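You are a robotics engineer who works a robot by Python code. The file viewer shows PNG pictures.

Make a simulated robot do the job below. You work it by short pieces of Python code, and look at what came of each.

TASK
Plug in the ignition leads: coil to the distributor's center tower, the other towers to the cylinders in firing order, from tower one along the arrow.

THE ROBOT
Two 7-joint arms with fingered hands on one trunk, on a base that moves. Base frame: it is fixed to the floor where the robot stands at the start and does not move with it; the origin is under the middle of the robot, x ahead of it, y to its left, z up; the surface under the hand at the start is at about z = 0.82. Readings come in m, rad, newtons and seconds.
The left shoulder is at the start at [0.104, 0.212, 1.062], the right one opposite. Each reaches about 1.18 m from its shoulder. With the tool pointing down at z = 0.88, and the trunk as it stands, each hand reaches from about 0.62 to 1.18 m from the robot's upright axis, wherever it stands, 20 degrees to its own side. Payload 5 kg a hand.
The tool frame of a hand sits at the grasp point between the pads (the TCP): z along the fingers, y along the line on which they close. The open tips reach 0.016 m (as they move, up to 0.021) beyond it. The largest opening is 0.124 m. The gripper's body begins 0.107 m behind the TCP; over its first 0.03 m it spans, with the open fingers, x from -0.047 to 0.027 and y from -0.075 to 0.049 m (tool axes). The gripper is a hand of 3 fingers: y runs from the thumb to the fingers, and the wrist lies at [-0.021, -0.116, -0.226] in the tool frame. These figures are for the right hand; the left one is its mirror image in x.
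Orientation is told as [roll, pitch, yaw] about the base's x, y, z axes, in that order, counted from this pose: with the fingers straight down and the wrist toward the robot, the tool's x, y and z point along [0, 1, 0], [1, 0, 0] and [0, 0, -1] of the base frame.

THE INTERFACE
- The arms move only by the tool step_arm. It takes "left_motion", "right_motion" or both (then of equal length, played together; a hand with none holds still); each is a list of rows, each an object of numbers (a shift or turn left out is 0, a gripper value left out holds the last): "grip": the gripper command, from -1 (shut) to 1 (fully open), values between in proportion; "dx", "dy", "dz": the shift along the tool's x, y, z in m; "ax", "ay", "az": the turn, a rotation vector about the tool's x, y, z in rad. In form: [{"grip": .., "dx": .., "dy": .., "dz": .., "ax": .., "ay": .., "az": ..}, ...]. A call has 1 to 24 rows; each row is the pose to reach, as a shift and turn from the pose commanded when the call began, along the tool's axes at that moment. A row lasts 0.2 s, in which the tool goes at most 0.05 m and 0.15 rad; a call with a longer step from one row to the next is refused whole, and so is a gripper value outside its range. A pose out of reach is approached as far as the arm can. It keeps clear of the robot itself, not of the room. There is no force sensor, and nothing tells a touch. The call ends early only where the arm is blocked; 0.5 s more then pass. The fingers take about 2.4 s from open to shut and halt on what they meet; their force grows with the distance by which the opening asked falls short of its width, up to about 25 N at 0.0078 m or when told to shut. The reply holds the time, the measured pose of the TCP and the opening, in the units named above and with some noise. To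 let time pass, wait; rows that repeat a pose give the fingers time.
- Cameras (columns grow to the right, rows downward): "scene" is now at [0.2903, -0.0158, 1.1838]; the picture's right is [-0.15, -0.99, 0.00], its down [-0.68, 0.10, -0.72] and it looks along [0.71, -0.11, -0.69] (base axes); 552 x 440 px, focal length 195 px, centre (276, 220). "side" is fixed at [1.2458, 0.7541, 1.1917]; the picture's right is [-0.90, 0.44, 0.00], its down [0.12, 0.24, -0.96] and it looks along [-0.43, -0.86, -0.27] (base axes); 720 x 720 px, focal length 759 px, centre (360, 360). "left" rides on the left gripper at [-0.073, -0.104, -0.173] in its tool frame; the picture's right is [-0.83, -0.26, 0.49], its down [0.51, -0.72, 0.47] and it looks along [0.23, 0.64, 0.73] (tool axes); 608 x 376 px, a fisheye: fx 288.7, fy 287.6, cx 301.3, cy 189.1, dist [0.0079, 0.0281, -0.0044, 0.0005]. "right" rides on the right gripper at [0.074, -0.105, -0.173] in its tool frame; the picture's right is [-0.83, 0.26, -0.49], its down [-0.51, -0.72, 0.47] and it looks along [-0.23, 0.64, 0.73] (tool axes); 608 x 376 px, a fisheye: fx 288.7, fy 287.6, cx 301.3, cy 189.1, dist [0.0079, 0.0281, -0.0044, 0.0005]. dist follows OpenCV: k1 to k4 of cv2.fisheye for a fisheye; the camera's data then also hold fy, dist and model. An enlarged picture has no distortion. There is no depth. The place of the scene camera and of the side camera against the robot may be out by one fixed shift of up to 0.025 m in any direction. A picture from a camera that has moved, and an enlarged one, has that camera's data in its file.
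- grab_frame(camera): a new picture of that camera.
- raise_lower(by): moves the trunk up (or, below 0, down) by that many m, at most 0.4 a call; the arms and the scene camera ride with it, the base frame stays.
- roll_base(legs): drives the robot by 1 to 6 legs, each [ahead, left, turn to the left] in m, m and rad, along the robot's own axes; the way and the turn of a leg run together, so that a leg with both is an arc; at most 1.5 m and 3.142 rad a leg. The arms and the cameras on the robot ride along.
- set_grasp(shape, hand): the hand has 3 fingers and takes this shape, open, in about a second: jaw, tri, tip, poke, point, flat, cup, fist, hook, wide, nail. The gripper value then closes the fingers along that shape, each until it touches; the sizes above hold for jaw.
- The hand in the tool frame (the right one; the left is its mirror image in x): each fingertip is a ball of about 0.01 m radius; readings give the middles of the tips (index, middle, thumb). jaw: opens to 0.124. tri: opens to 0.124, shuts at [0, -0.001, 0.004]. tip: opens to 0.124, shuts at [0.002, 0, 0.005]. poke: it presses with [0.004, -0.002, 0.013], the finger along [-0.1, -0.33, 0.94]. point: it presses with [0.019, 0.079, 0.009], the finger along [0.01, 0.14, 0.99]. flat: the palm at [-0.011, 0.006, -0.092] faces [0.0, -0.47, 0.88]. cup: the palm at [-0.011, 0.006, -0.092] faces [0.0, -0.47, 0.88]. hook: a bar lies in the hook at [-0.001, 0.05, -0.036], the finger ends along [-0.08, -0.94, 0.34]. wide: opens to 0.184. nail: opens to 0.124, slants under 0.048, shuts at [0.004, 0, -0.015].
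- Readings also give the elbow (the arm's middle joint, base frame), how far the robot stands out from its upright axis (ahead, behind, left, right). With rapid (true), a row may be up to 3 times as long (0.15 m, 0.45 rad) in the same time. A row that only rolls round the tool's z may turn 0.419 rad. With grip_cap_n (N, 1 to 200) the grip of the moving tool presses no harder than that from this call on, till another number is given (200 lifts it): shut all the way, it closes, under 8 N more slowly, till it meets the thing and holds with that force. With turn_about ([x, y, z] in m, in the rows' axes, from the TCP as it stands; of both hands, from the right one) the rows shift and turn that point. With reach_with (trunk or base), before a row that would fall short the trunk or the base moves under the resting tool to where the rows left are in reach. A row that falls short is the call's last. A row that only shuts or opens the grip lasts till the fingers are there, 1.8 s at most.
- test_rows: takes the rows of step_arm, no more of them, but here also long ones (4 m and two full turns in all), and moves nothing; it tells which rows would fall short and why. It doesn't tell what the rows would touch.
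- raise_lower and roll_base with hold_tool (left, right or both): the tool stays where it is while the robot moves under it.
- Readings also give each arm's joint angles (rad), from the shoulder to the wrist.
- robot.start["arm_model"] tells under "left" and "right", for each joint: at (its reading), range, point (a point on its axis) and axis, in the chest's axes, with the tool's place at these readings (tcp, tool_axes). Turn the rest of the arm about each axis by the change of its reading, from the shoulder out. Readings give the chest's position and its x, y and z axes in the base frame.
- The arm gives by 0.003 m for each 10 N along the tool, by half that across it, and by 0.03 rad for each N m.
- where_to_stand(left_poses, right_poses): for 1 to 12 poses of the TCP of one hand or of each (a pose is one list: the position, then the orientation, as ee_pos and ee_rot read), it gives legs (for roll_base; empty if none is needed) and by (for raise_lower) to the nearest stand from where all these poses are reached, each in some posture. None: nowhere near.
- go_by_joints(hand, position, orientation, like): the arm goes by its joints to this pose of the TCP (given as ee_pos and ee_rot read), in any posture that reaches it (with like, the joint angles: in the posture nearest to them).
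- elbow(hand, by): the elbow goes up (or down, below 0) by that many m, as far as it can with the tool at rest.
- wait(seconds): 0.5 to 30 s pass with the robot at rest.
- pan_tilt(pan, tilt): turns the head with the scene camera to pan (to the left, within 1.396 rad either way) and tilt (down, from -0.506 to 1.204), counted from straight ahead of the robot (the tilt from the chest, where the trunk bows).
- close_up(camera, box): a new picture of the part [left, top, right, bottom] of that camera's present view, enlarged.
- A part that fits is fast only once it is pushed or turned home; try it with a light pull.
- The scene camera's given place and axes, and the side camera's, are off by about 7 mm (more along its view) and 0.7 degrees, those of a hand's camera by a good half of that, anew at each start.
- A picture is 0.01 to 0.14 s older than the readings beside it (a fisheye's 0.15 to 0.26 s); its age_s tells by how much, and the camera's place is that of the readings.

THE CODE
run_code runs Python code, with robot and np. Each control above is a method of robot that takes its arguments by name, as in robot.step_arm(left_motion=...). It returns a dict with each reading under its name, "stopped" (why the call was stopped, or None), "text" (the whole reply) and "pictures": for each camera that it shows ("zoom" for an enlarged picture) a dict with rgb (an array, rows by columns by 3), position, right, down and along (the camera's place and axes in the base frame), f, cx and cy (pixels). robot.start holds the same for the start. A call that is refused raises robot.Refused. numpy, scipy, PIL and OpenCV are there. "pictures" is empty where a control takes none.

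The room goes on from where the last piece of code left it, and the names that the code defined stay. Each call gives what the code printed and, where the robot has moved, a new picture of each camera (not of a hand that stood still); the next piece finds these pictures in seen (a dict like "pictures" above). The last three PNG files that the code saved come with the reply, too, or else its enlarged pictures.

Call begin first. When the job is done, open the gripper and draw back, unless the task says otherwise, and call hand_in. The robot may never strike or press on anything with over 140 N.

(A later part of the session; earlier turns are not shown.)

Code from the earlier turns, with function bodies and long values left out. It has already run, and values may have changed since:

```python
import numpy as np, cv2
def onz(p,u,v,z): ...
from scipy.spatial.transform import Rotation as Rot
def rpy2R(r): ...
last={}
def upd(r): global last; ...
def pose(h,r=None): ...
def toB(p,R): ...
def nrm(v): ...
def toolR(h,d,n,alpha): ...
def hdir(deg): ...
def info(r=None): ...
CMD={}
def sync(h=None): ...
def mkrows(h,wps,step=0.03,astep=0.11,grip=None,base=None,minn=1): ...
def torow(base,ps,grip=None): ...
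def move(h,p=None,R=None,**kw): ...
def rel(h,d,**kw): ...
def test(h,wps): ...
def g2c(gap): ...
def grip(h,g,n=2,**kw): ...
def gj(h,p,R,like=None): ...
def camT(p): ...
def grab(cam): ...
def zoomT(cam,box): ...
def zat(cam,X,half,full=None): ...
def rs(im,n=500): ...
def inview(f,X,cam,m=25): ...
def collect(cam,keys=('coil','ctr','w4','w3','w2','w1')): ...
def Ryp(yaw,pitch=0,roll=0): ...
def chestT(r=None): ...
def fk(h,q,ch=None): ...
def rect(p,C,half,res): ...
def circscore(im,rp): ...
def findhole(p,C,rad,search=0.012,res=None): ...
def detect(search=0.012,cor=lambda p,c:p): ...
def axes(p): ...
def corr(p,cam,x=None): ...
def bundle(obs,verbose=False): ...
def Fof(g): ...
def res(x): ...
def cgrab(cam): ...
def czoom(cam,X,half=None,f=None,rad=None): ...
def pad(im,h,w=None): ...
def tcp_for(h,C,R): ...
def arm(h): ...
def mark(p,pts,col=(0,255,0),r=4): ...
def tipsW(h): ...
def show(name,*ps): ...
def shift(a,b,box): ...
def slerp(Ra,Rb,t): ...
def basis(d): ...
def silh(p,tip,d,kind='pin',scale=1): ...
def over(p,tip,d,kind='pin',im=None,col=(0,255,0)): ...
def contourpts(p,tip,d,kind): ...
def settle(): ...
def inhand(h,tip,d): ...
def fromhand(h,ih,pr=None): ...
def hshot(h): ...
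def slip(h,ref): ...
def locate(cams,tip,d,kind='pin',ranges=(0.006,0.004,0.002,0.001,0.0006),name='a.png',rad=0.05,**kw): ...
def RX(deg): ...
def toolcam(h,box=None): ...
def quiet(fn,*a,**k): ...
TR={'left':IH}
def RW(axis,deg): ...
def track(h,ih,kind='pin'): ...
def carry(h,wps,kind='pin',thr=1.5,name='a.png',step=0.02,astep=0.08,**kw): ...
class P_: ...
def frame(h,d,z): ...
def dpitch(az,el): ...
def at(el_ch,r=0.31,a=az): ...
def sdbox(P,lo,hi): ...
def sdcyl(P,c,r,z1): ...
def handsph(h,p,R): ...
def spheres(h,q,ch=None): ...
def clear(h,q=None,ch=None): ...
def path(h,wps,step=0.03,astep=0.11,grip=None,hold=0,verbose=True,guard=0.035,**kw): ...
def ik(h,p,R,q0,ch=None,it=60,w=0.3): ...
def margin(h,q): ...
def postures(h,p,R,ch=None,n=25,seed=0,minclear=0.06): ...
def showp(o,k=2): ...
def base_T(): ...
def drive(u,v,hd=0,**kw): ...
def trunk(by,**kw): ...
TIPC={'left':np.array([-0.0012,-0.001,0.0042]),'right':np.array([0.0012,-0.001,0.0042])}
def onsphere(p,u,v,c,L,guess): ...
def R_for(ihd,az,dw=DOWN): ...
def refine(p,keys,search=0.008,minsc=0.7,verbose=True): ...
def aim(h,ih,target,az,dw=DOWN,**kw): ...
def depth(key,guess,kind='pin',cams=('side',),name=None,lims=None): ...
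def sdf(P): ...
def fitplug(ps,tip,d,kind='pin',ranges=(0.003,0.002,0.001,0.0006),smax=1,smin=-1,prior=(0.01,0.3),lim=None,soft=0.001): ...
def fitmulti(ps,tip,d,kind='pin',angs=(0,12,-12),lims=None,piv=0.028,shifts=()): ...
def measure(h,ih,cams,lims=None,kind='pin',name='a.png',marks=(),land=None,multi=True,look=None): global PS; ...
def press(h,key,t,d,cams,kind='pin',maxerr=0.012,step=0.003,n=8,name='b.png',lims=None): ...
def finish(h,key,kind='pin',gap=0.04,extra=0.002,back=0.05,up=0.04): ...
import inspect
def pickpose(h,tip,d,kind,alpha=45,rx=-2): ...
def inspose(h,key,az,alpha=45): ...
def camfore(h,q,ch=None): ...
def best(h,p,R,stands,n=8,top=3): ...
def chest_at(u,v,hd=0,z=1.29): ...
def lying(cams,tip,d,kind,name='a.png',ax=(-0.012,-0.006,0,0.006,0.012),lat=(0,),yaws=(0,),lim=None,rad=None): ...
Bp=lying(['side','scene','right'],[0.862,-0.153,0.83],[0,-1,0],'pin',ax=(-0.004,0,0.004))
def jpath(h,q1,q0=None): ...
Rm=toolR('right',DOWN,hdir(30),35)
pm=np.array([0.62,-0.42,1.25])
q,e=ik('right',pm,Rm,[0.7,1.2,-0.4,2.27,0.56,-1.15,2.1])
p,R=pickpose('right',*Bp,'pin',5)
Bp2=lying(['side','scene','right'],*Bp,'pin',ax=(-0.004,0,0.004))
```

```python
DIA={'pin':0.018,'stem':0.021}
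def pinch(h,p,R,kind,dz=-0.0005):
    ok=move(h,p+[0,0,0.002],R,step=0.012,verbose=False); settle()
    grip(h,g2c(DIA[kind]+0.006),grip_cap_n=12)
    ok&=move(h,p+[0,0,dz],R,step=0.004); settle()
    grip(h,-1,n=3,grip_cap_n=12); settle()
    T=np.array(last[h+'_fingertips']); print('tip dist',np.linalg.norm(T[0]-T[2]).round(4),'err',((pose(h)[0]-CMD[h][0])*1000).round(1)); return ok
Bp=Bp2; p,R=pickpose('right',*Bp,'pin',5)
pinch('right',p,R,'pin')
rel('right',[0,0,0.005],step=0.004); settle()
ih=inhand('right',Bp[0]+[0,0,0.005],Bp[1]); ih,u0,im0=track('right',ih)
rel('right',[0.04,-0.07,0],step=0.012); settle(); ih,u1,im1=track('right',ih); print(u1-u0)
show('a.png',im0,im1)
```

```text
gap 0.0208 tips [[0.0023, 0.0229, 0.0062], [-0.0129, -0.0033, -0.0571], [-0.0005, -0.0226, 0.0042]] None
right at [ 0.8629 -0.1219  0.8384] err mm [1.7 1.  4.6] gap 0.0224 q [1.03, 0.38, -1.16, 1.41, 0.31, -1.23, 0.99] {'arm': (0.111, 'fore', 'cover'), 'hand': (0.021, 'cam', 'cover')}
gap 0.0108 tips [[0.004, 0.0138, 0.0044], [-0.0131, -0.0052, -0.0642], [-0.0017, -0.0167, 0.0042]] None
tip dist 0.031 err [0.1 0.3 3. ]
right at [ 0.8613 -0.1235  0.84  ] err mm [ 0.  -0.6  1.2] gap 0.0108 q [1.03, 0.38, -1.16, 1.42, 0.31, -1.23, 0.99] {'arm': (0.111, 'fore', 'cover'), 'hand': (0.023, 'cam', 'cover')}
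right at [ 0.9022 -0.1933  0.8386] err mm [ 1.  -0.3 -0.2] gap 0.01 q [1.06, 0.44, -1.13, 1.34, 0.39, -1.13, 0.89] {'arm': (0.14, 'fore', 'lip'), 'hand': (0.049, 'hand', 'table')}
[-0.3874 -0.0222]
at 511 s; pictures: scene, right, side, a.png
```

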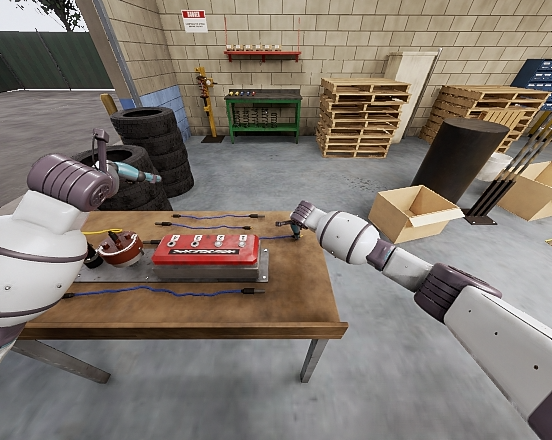

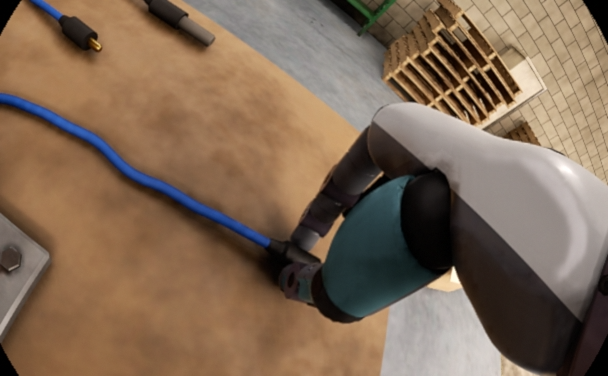

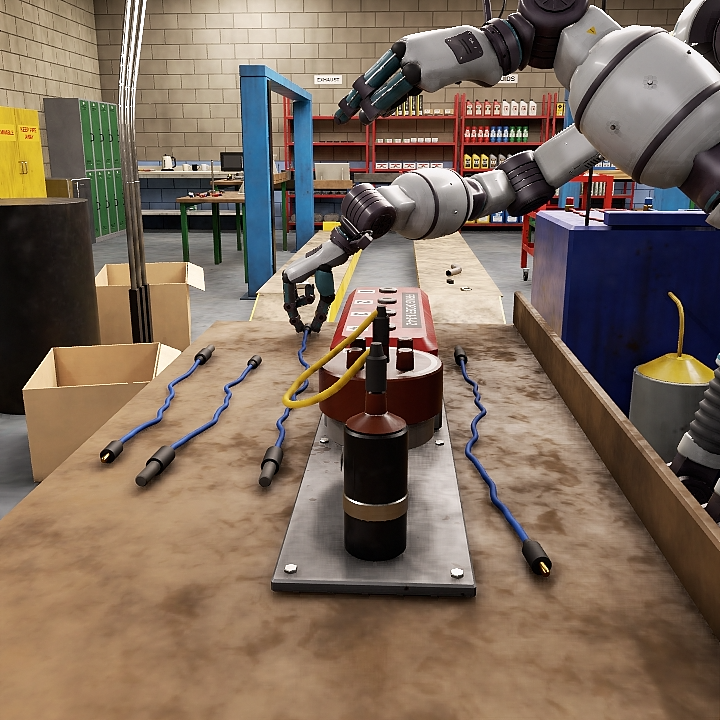

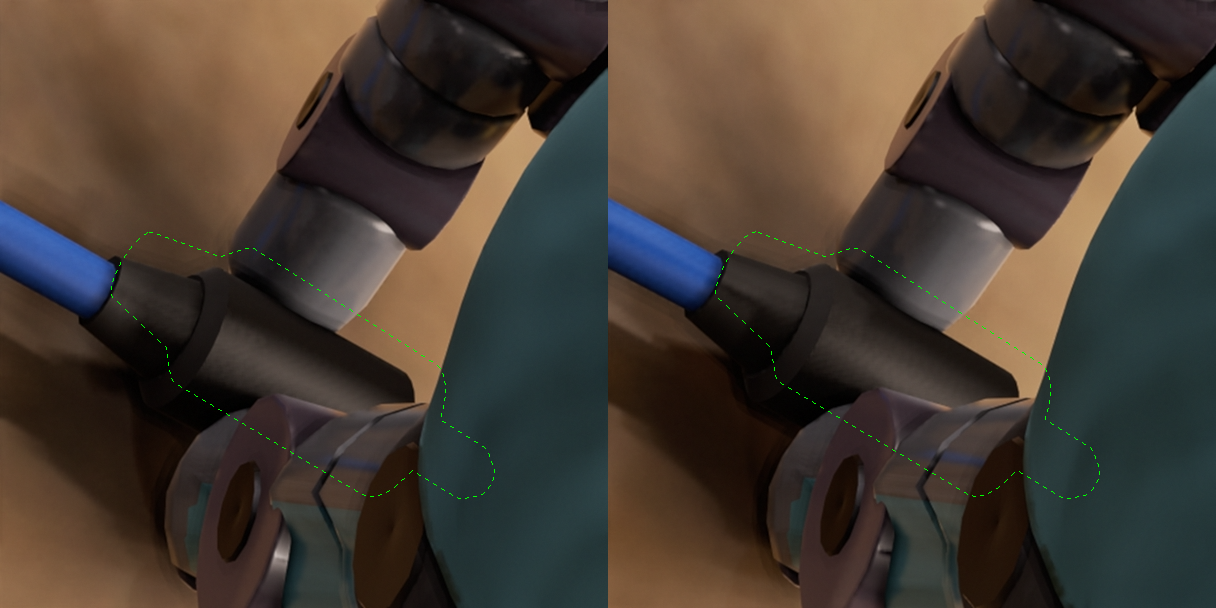

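```python
rel('right',[0.04,-0.065,0],step=0.012); rel('right',[0,-0.01,-0.002],step=0.005); settle()
grip('right',g2c(0.034),grip_cap_n=12)
rel('right',[0,0,0.07],step=0.015); settle()
g=Bp[0]+[0.08,-0.145,0]
Bp=lying(['side','scene','right'],g,Bp[1],'pin',ax=(-0.004,0,0.004),name=None)
p,R=pickpose('right',*Bp,'pin',45)
print(test('right',[(p+[0,0,0.07],R),(p,R)]))
move('right',p+[0,0,0.07],R); move('right',p+[0,0,0.03],R,step=0.015); settle(); info()
Bp=lying(['side','scene','right'],*Bp,'pin',ax=(-0.002,0,0.002))
```

```text
right at [ 0.9429 -0.2576  0.8386] err mm [ 1.7  0.3 -0.2] gap 0.01 q [1.09, 0.47, -1.11, 1.22, 0.47, -1.02, 0.78] {'arm': (0.163, 'fore', 'lip'), 'hand': (0.05, 'hand', 'table')}
right at [ 0.9424 -0.2675  0.837 ] err mm [1.2 0.4 0.2] gap 0.01 q [1.09, 0.48, -1.1, 1.22, 0.47, -1.01, 0.77] {'arm': (0.163, 'fore', 'lip'), 'hand': (0.049, 'hand', 'table')}
gap 0.037 tips [[0.0004, 0.0269, 0.0051], [-0.0125, -0.0033, -0.0571], [0.0001, -0.032, 0.0039]] None
right at [ 0.941  -0.2675  0.907 ] err mm [-0.2  0.4  0.2] gap 0.0331 q [1.14, 0.52, -1.09, 1.32, 0.52, -1.12, 0.76] {'arm': (0.205, 'fore', 'lip'), 'hand': (0.118, 'hand', 'table')}
fit tip [ 0.942  -0.2948  0.8301] d [ 0.068 -0.998 -0.005] off [0.9 1.4] n 425 inl 0.79
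every row is in reach
right fingertips at the last pose, as now bent (base frame): [[0.714, -0.706, 0.83], [0.698, -0.662, 0.883], [0.663, -0.683, 0.831]]
right at [ 0.9409 -0.2609  0.9038] err mm [ 0.2  1.7 -0. ] gap 0.0331 q [1.24, 0.34, -1.38, 1.2, 0.13, -1.43, 0.65] {'arm': (0.126, 'fore', 'cover'), 'hand': (0.034, 'cam', 'cover')}
right at [ 0.9426 -0.2635  0.863 ] err mm [ 2.  -0.9 -0.8] gap 0.0331 q [1.21, 0.31, -1.4, 1.12, 0.11, -1.38, 0.69] {'arm': (0.1, 'fore', 'cover'), 'hand': (0.032, 'cam', 'cover')}
left p [0.7692 0.3032 1.2191] z [ 0.766 -0.351 -0.538] x [-0.503  0.195 -0.842] gap 0.0391 tip elbow [0.226 0.451 1.066] 
   q [0.501, 0.796, -0.054, 2.182, 0.288, -1.408, 1.892] tips [[-0.0006, 0.0299, 0.0062], [0.0128, -0.0041, -0.057], [-0.0001, -0.0311, 0.0032]]
right p [ 0.9424 -0.2635  0.8625] z [ 0.083 -0.704 -0.706] x [-0.049  0.705 -0.708] gap 0.0331 tip elbow [ 0.494 -0.421  1.144] 
   q [1.213, 0.309, -1.403, 1.119, 0.11, -1.377, 0.689] tips [[0.0004, 0.0269, 0.0051], [-0.0125, -0.0033, -0.0571], [0.0, -0.0278, 0.0043]]
base [ 0.0712 -0.1013] 0.012 chest [ 0.0666 -0.1006  1.374 ] trunk [-0.553, 0.011] stopped None t 523.0
fit tip [ 0.9421 -0.2956  0.8303] d [ 0.065 -0.998  0.003] off [0.1 1.2] n 222 inl 0.99
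at 523 s; pictures: scene, right, side, a.png
```

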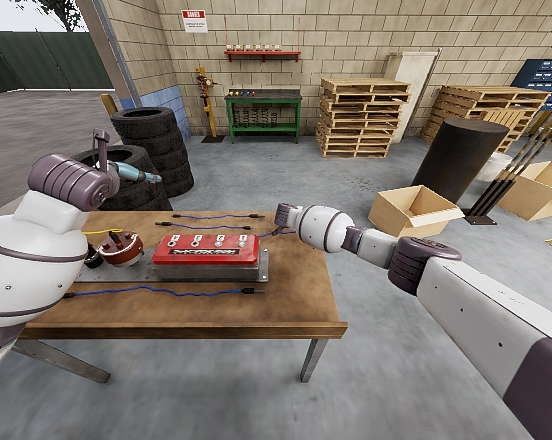

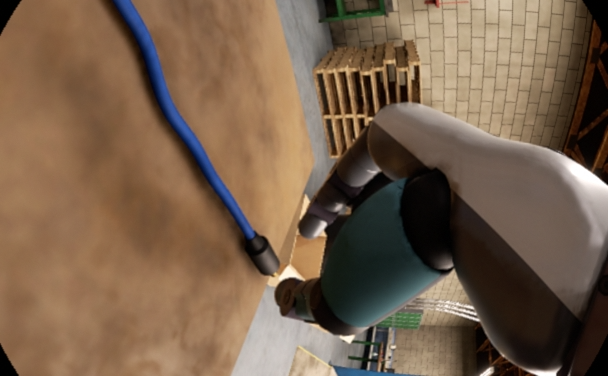

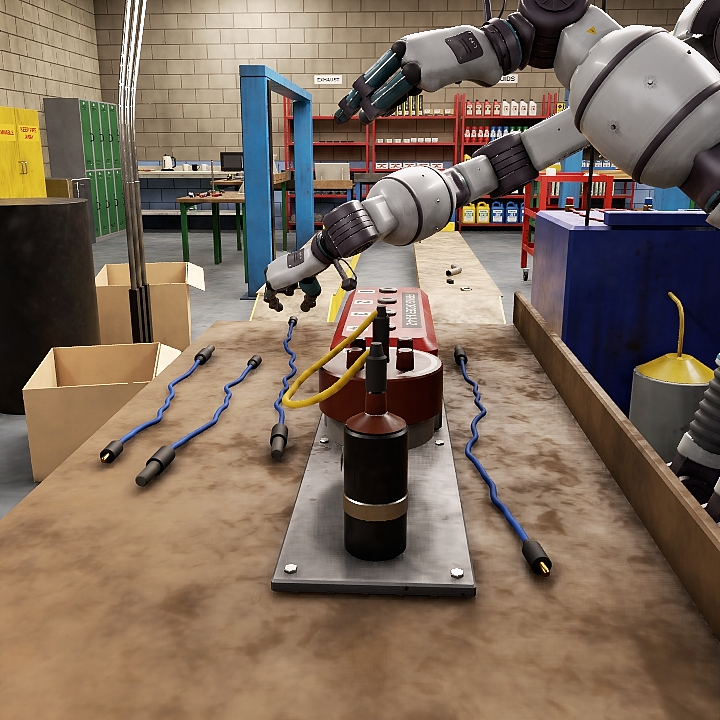

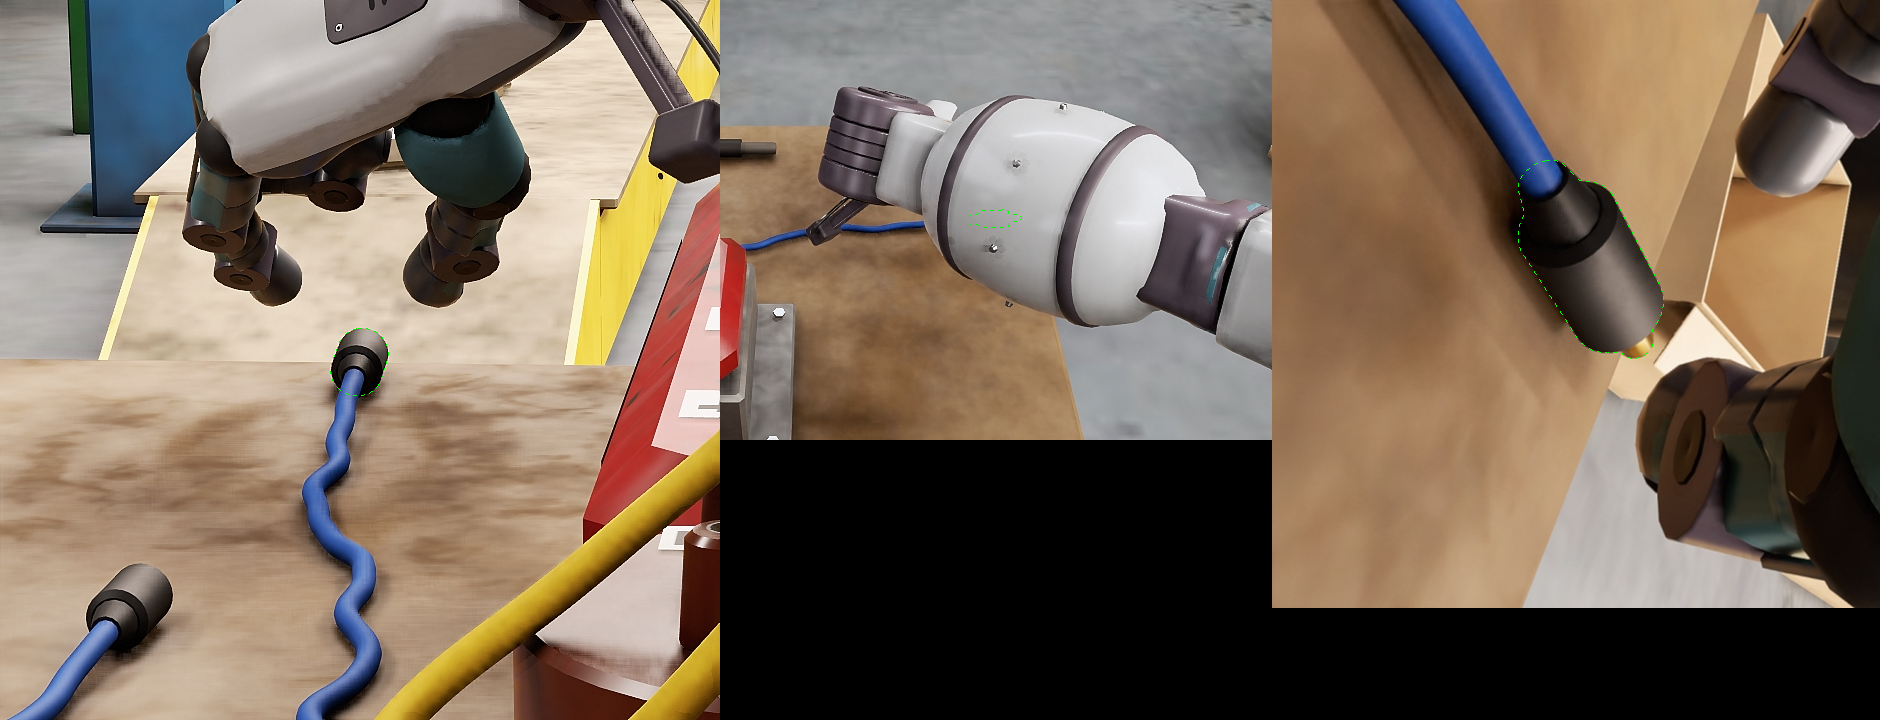

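```python
p,R=pickpose('right',*Bp,'pin',45)
pinch('right',p,R,'pin')
ih=inhand('right',Bp[0],Bp[1])
rel('right',[0,0,0.02],step=0.006); settle()
t,d=measure('right',ih,['side','right'],lims=[None,(0.02,1)],multi=True)
ih=inhand('right',t,d); TR['right']=ih; print(ih, 'alpha',np.degrees(np.arcsin(ih[1][2])))
print('grasp centre vs TIPC',((ih[0]-ih[1]*0.03-TIPC['right'])*1000).round(1))
```

```text
gap 0.0206 tips [[0.0024, 0.0162, 0.0038], [-0.0115, -0.0046, -0.0686], [0.0, -0.0174, 0.0028]] None
right at [ 0.9404 -0.2627  0.8343] err mm [-0.5  0.8  1. ] gap 0.0222 q [1.2, 0.29, -1.43, 1.06, 0.09, -1.34, 0.72] {'arm': (0.083, 'fore', 'cover'), 'hand': (0.03, 'hand', 'table')}
gap 0.0168 tips [[0.0022, 0.0155, 0.0048], [-0.0125, -0.0038, -0.0709], [0.0, -0.0162, 0.0034]] None
tip dist 0.0318 err [1.5 1.1 2.1]
right at [ 0.9417 -0.2632  0.8534] err mm [0.9 0.3 0.1] gap 0.0164 q [1.21, 0.3, -1.41, 1.11, 0.11, -1.36, 0.7] {'arm': (0.094, 'fore', 'cover'), 'hand': (0.032, 'cam', 'cover')}
multi fit tip [ 0.943  -0.2953  0.8481] d [ 0.081 -0.997  0.016] off [0.9 1.4] n 167 inl 0.78
(array([-0.0188, -0.0009,  0.0263]), array([-0.7182, -0.0079,  0.6958])) alpha 44.09087896140809
grasp centre vs TIPC [1.5 0.4 1.2]
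at 531 s; pictures: scene, right, side, a.png
```

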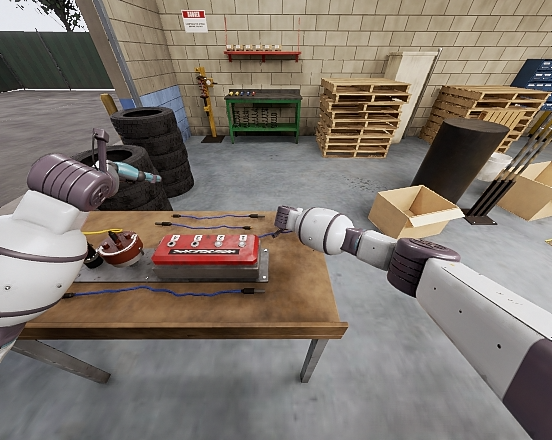

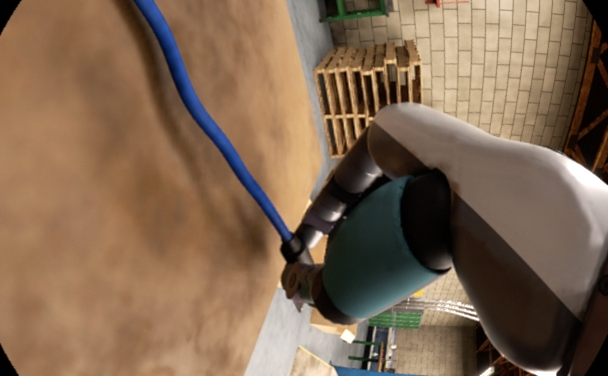

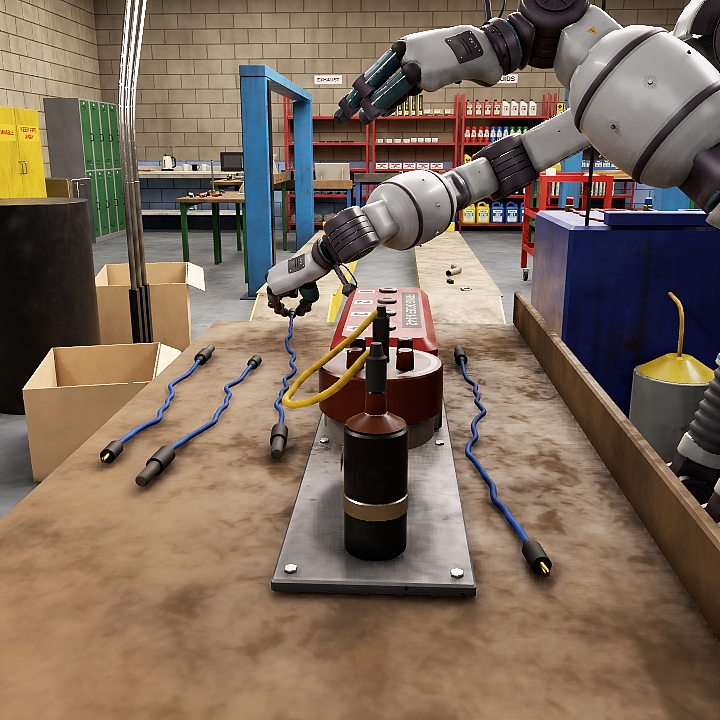

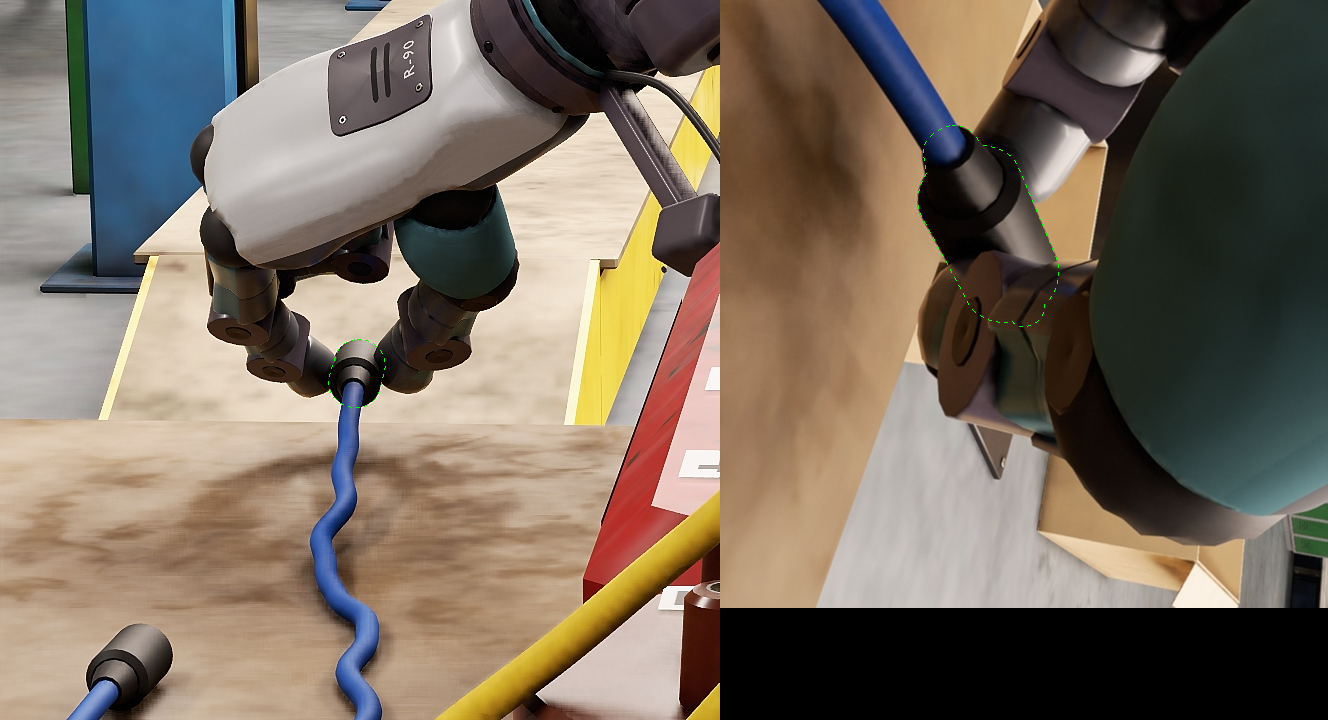

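```python
p0,R0=CMD['right']
wps=[(np.array([0.955,v,0.865]),R0) for v in(-0.33,-0.41,-0.49,-0.56)]
print(test('right',wps))
ok=carry('right',wps,step=0.015)
```

```text
every row is in reach
right fingertips at the last pose, as now bent (base frame): [[0.57, -0.966, 0.86], [0.57, -0.919, 0.924], [0.541, -0.954, 0.863]]
!! None err [0.0012 0.0011 0.0004] [-0.7852 -0.0607  0.0793] [1.22, 0.379, -1.403, 1.124, 0.127, -1.314, 0.672] {'arm': (0.144, 'fore', 'cover'), 'hand': (0.058, 'hand', 'table')} 
[ 0.955 -0.33   0.865] gap 0.016 tail [-0.1 -0. ] tips [[3, 16, 5], [-12, -2, -71], [0, -16, 3]] elb [ 0.49 -0.45  1.15] wr [ 0.82 -0.18  1.03]
STOP
at 534 s; pictures: scene, right, side, a.png
```

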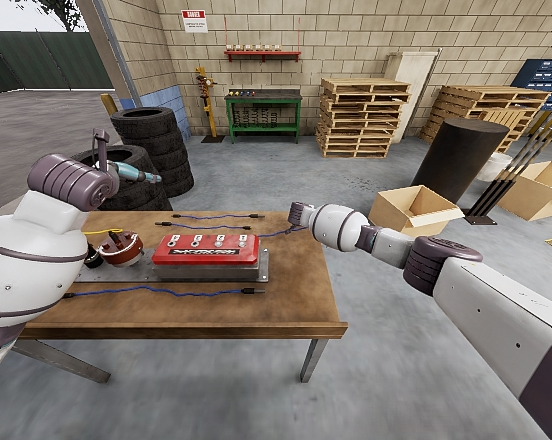

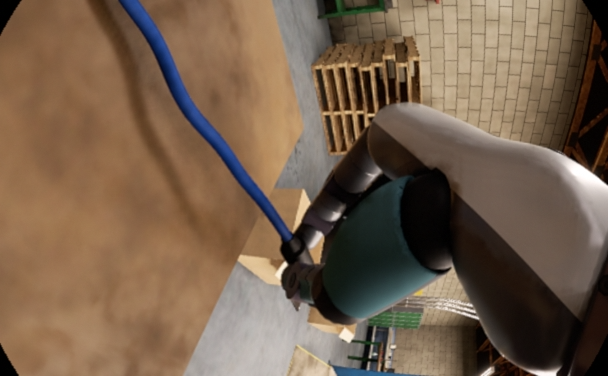

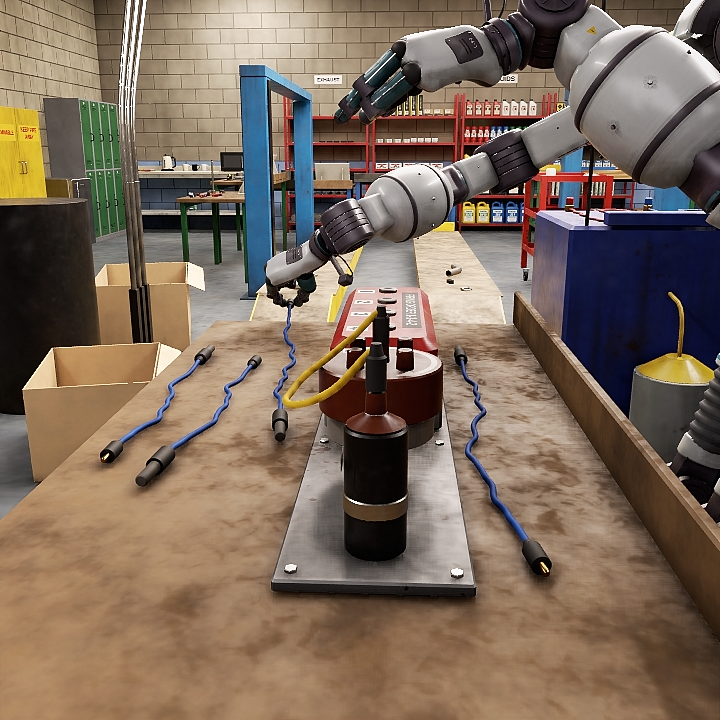

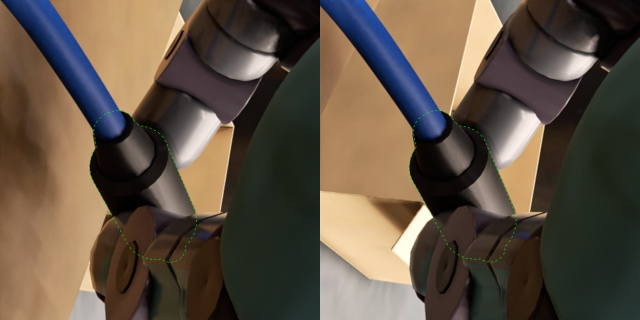

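```python
import types
used=set()
def names(co):
    s=set(co.co_names)
    for c in co.co_consts:
        if isinstance(c,types.CodeType): s|=names(c)
    return s
for k,f in list(globals().items()):
    if isinstance(f,types.FunctionType) and f.__globals__ is globals(): used|=names(f.__code__)
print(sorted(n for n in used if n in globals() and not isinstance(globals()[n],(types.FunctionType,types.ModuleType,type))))
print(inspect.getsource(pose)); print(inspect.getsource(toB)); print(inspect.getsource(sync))
```

```text
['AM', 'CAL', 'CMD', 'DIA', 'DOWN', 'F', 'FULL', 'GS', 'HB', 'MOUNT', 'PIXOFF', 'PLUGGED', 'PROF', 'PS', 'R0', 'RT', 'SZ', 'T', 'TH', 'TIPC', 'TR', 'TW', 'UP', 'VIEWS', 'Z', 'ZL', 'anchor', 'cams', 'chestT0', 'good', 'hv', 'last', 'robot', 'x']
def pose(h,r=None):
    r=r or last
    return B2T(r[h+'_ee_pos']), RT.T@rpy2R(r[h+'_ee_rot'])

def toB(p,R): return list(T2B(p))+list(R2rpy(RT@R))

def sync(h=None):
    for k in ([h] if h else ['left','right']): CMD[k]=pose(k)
at 534 s; pictures: none, as the robot has not moved
```

```python
for k,f in list(globals().items()):
    if isinstance(f,types.FunctionType) and f.__globals__ is globals():
        n=names(f.__code__)&{'R0','T','Z','anchor','cams','good','hv','x','VIEWS'}
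        if n: print(k,n)
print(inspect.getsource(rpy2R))
Rheld=R0.copy(); R0=np.array([[0,1,0],[1,0,0],[0,0,-1.]]).T
sync(); info(); print(Rot.from_matrix(CMD['right'][1]@Rheld.T).as_rotvec())
CMD['right']=(np.array([0.955,-0.33,0.865]),Rheld)
```

```text
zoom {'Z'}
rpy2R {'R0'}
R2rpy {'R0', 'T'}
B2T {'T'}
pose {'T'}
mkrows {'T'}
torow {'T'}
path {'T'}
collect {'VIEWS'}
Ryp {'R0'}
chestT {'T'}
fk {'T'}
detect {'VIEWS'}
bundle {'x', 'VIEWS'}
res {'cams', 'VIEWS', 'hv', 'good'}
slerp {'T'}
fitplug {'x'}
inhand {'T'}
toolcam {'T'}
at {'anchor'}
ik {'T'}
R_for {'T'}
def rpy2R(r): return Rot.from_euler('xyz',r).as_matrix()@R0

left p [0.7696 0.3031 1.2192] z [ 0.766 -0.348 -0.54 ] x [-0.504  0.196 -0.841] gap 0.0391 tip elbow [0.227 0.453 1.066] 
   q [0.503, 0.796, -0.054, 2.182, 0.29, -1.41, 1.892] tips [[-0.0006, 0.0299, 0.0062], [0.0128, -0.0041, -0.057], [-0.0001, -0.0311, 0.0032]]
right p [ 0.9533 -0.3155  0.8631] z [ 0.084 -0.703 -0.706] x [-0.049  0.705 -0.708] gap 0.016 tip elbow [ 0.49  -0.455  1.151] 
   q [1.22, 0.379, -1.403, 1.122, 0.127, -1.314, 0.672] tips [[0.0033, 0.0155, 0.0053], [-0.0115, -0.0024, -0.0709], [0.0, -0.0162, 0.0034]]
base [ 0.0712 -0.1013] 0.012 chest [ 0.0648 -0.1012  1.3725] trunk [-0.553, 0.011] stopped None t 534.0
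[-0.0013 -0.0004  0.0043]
at 534 s; pictures: none, as the robot has not moved
```

```python
CMD['right']=(np.array([0.9522,-0.3167,0.8627]),Rheld)
wps=[(np.array([0.955,v,0.865]),Rheld) for v in(-0.40,-0.48,-0.56)]
ok=carry('right',wps,step=0.015)
if ok:
    drive(0.07,-0.21); settle()
    ih,u1,im1=track('right',TR['right']); TR['right']=ih
    info()
    sc=cgrab('scene'); z=czoom('scene',[0.9,0.0,0.83],rad=0.25); z2=czoom('side',[0.9,0.05,0.83],rad=0.12); show('b.png',z,z2,im1)
```

```text
[ 0.955 -0.4    0.865] gap 0.016 tail [-0.  0.] tips [[3, 16, 5], [-12, -2, -71], [0, -16, 3]] elb [ 0.47 -0.51  1.16] wr [ 0.82 -0.26  1.04]
[ 0.955 -0.48   0.865] gap 0.016 tail [-0.1  0. ] tips [[3, 16, 5], [-12, -2, -71], [0, -16, 3]] elb [ 0.45 -0.55  1.17] wr [ 0.82 -0.35  1.04]
[ 0.955 -0.56   0.865] gap 0.016 tail [-0.2  0.1] tips [[3, 16, 5], [-12, -2, -71], [0, -16, 3]] elb [ 0.43 -0.58  1.18] wr [ 0.82 -0.43  1.03]
base (array([ 0.0683, -0.2093]), 0.01100000000000001) None
left p [0.7671 0.1961 1.2184] z [ 0.765 -0.348 -0.541] x [-0.504  0.198 -0.841] gap 0.0391 tip elbow [0.221 0.34  1.064] 
   q [0.503, 0.796, -0.052, 2.182, 0.29, -1.41, 1.892] tips [[-0.0006, 0.0299, 0.0062], [0.0128, -0.0041, -0.057], [-0.0001, -0.0311, 0.0032]]
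right p [ 0.9547 -0.6664  0.8645] z [ 0.085 -0.703 -0.706] x [-0.049  0.704 -0.708] gap 0.0152 tip elbow [ 0.434 -0.691  1.178] 
   q [1.204, 0.679, -1.367, 1.129, 0.19, -1.035, 0.576] tips [[0.0033, 0.0155, 0.0053], [-0.0115, -0.0024, -0.0709], [0.0013, -0.0161, 0.0039]]
base [ 0.0683 -0.2093] 0.011 chest [ 0.0643 -0.211   1.3722] trunk [-0.553, 0.011] stopped None t 544.4
at 544 s; pictures: scene, right, left, side, a.png, b.png
```

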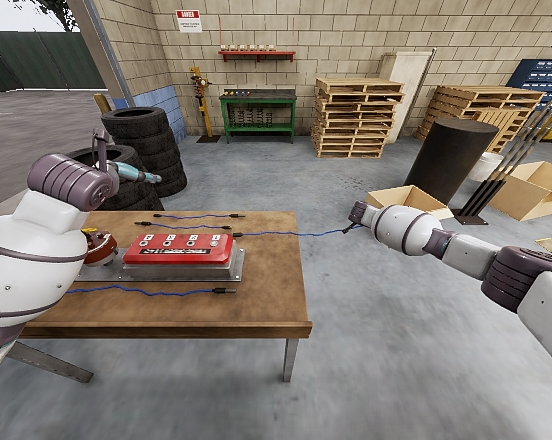

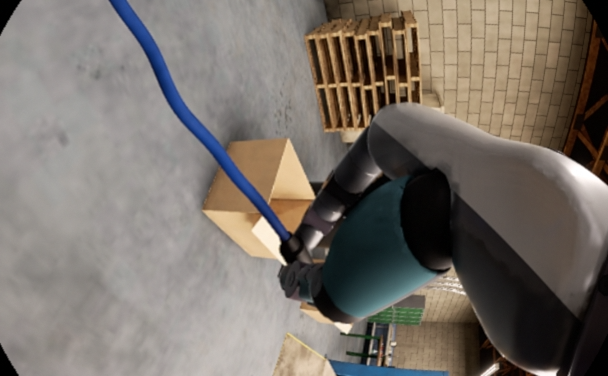

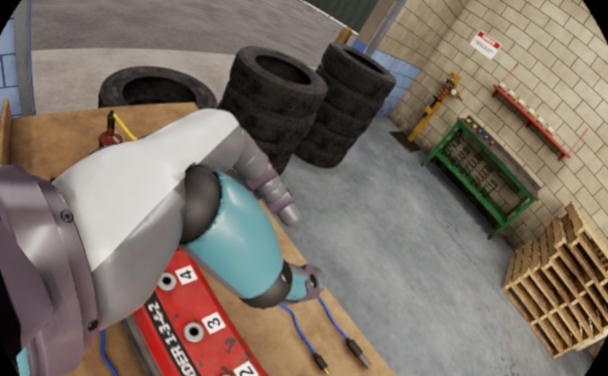

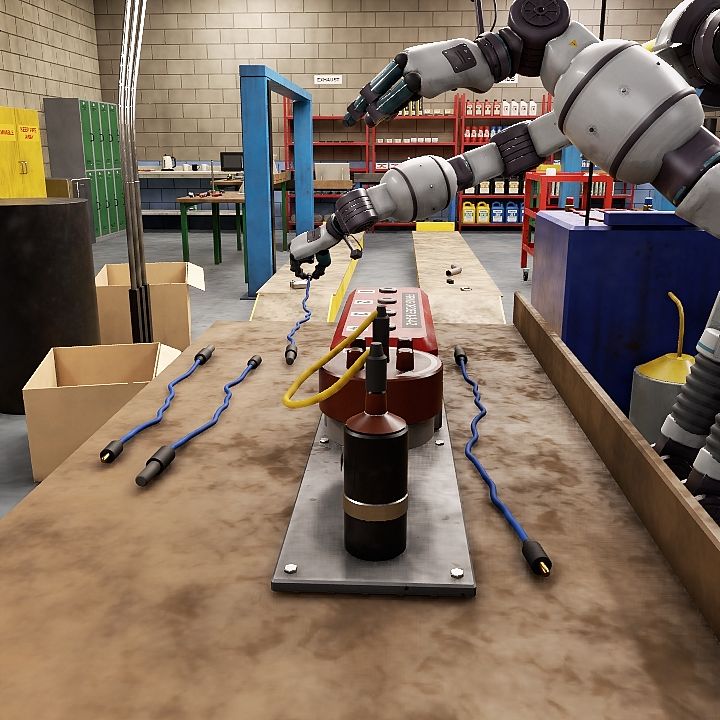

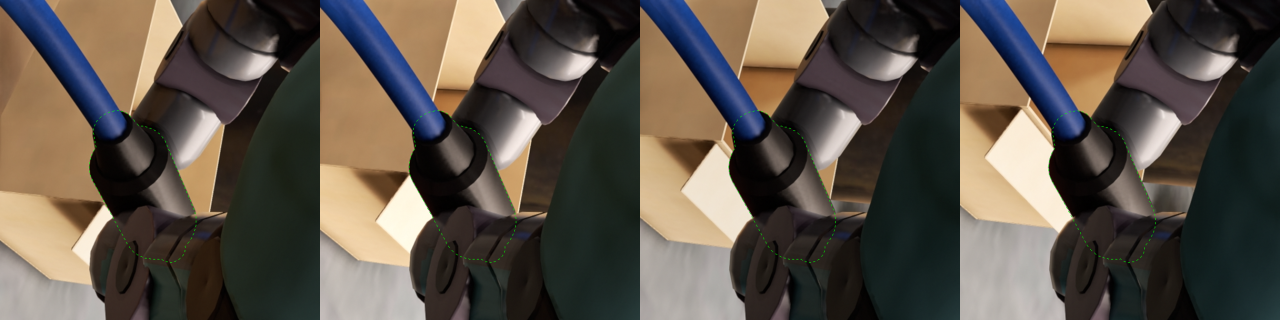

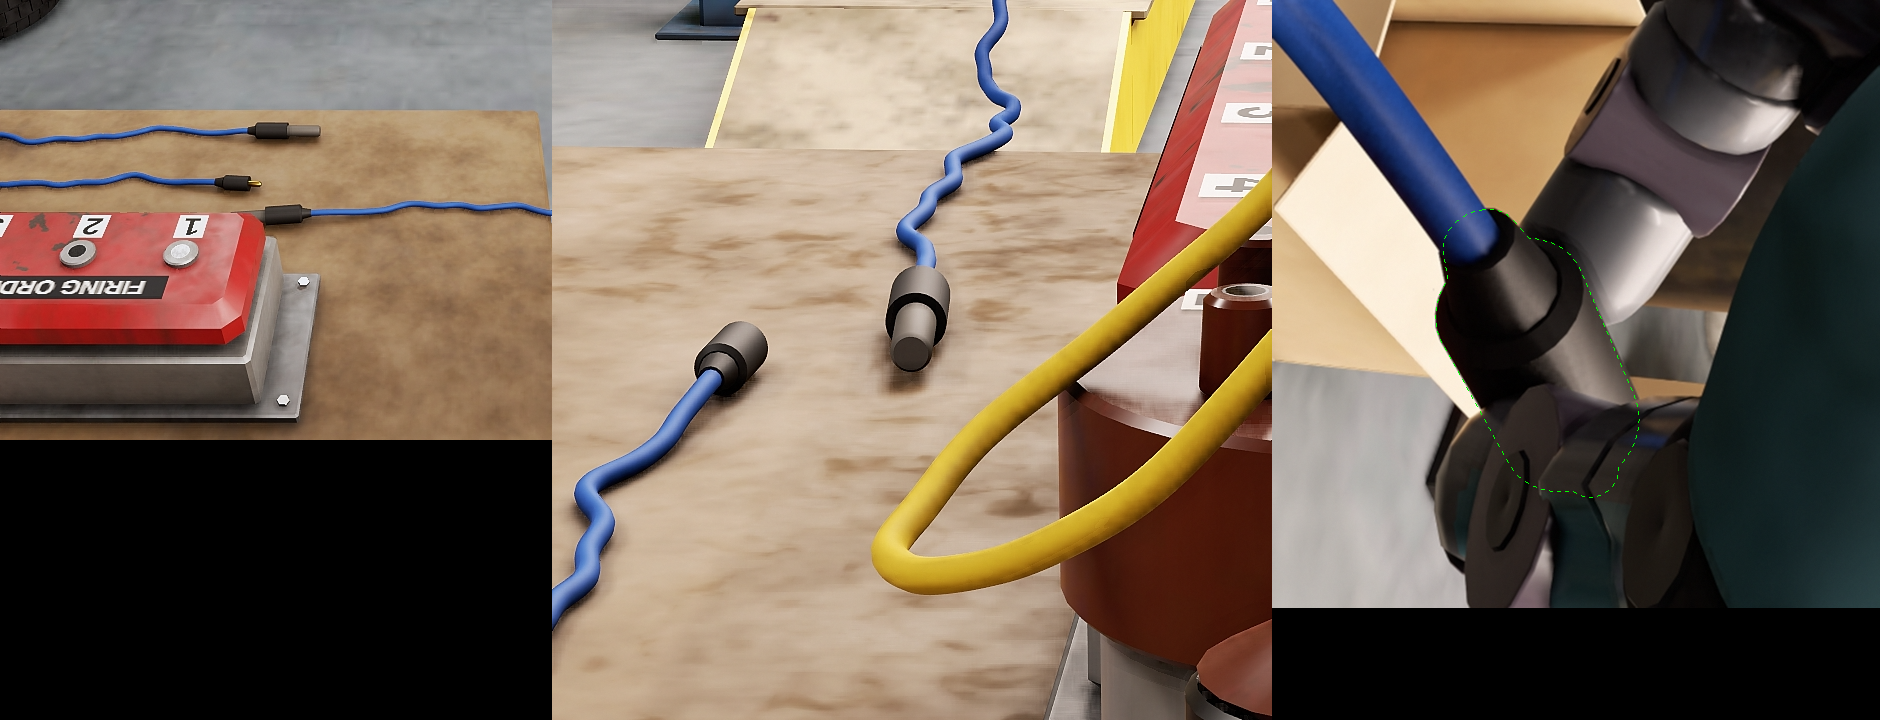

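```python
rel('right',[0,0.006,0],step=0.004)
g=onz(z2,908-552,352,0.8315); print(g)
Bs=lying(['side','scene'],g,[0,1,0],'stem',ax=(-0.012,-0.006,0,0.006,0.012))
p,R=pickpose('left',*Bs,'stem',45)
b=base_T(); best('left',p,R,[(b[0][0],b[0][1],b[1],1.372)],n=14,top=5)
print(test('left',[(p+[0,0,0.3],R),(p,R)]))
```

```text
right at [ 0.9549 -0.6614  0.8657] err mm [ 0.2 -0.7  1.4] gap 0.0152 q [1.2, 0.67, -1.36, 1.13, 0.19, -1.04, 0.58] {'arm': (0.249, 'fore', 'table'), 'hand': (0.158, 'cam', 'table')}
[0.9016 0.0471 0.8315]
fit tip [0.8968 0.0445 0.8329] d [-0.006  0.996 -0.087] off [] n 200 inl 0.55
   stand [ 0.07 -0.21  0.01  1.37] m 0.46 [ 1.54  0.28 -2.11  1.2   0.57 -1.32  1.14] elb [0.54 0.11 1.26] {'arm': (0.059, 'fore', 'cover'), 'hand': (0.031, 'hand', 'table')} camf 0.109
   stand [ 0.07 -0.21  0.01  1.37] m 0.30 [ 0.68 -0.1  -0.24  1.2  -0.81 -1.19  0.07] elb [ 0.35 -0.05  0.97] {'arm': (0.018, 'fore', 'lip'), 'hand': (0.031, 'hand', 'table')} camf 0.109
   stand [ 0.07 -0.21  0.01  1.37] m 0.28 [ 0.68 -0.12 -0.21  1.2  -0.84 -1.17  0.06] elb [ 0.35 -0.06  0.97] {'arm': (0.018, 'fore', 'lip'), 'hand': (0.031, 'hand', 'table')} camf 0.109
   stand [ 0.07 -0.21  0.01  1.37] m 0.27 [ 0.68 -0.13 -0.19  1.2  -0.85 -1.16  0.05] elb [ 0.34 -0.07  0.97] {'arm': (0.018, 'fore', 'lip'), 'hand': (0.031, 'hand', 'table')} camf 0.109
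   stand [ 0.07 -0.21  0.01  1.37] m 0.00 [ 0.68 -0.4   0.23  1.2  -1.16 -0.92 -0.13] elb [ 0.33 -0.17  1.  ] {'arm': (0.037, 'fore', 'lip'), 'hand': (0.031, 'hand', 'table')} camf 0.109
every row is in reach
left fingertips at the last pose, as now bent (base frame): [[0.8, -0.473, 0.832], [0.752, -0.485, 0.885], [0.747, -0.443, 0.833]]
at 547 s; pictures: scene, right, side, a.png
```

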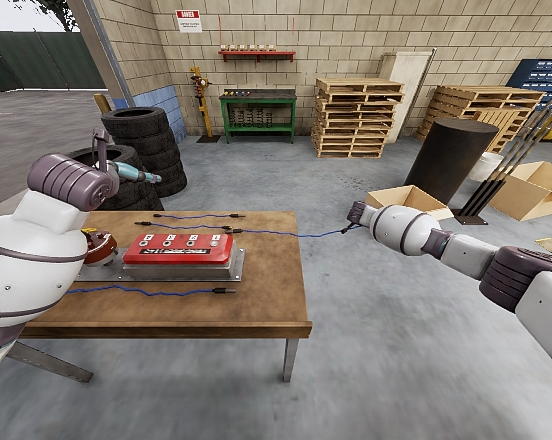

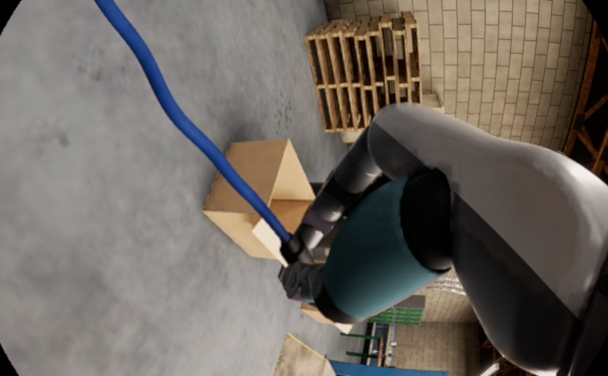

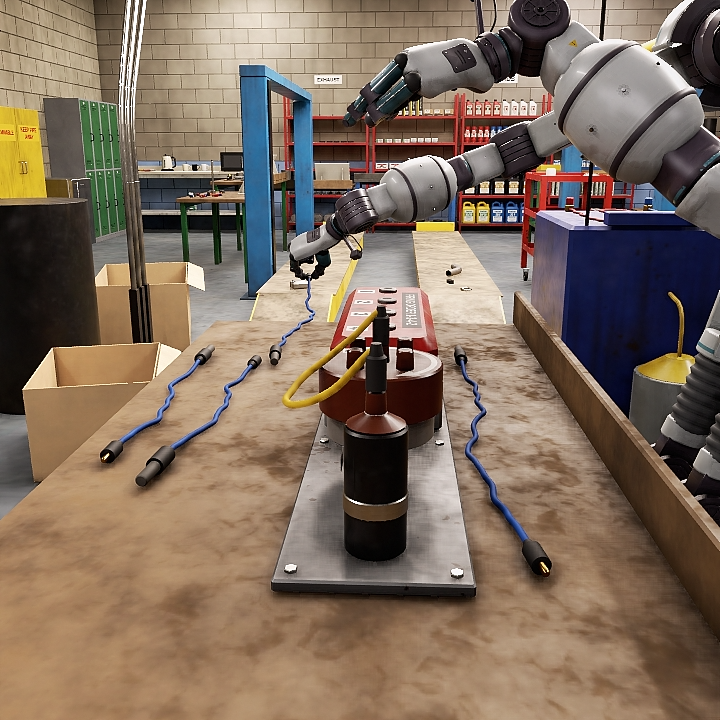

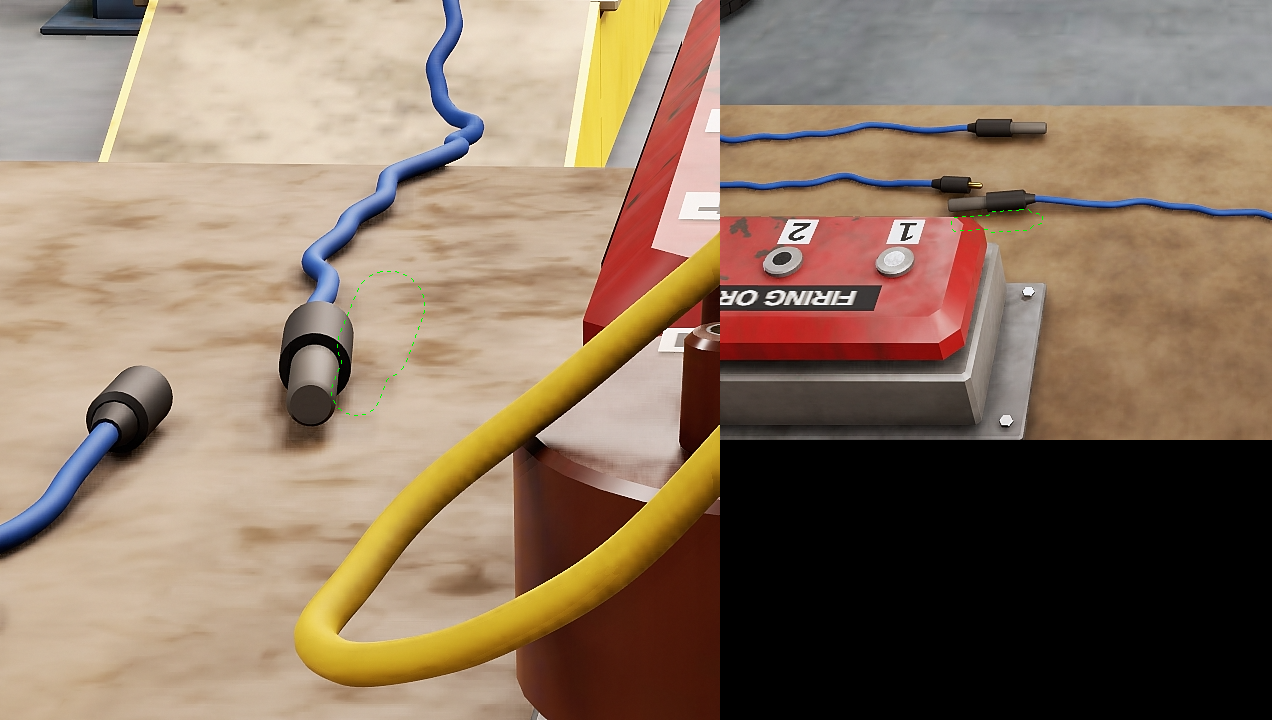

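```python
Bs=lying(['side','scene'],[0.922,0.047,0.83],[-0.1,1,0],'stem',ax=(-0.006,0,0.006),name=None)
p,R=pickpose('left',*Bs,'stem',45)
ok=move('left',p+[0,0,0.30],R)
info()
```

```text
fit tip [0.9255 0.0543 0.8318] d [-0.041  0.996 -0.082] off [] n 390 inl 0.5
left at [ 0.9296 -0.0113  1.1365] err mm [ 0.7 -1.5  1.2] gap 0.0391 q [1.4, 0.4, -1.17, 1.4, 0.2, -1.75, 0.44] {'arm': (0.241, 'upper', 'cover'), 'hand': (0.245, 'hand', 'cover')}
left p [ 0.9296 -0.0113  1.1365] z [ 0.001  0.71  -0.704] x [-0.034  0.704  0.709] gap 0.0391 tip elbow [0.51  0.158 1.233] 
   q [1.398, 0.396, -1.166, 1.398, 0.202, -1.751, 0.436] tips [[-0.0006, 0.0299, 0.0062], [0.0128, -0.0041, -0.057], [-0.0001, -0.0311, 0.0032]]
right p [ 0.9552 -0.662   0.8646] z [ 0.085 -0.703 -0.706] x [-0.049  0.704 -0.708] gap 0.015 tip elbow [ 0.436 -0.692  1.176] 
   q [1.203, 0.672, -1.365, 1.133, 0.187, -1.044, 0.578] tips [[0.0033, 0.0155, 0.0053], [-0.0115, -0.0024, -0.0709], [-0.0002, -0.0144, 0.003]]
base [ 0.0683 -0.2094] 0.011 chest [ 0.0645 -0.2117  1.3728] trunk [-0.553, 0.011] stopped None t 552.2
at 553 s; pictures: scene, left, side, 1216_zoom.png, 1218_zoom.png
```

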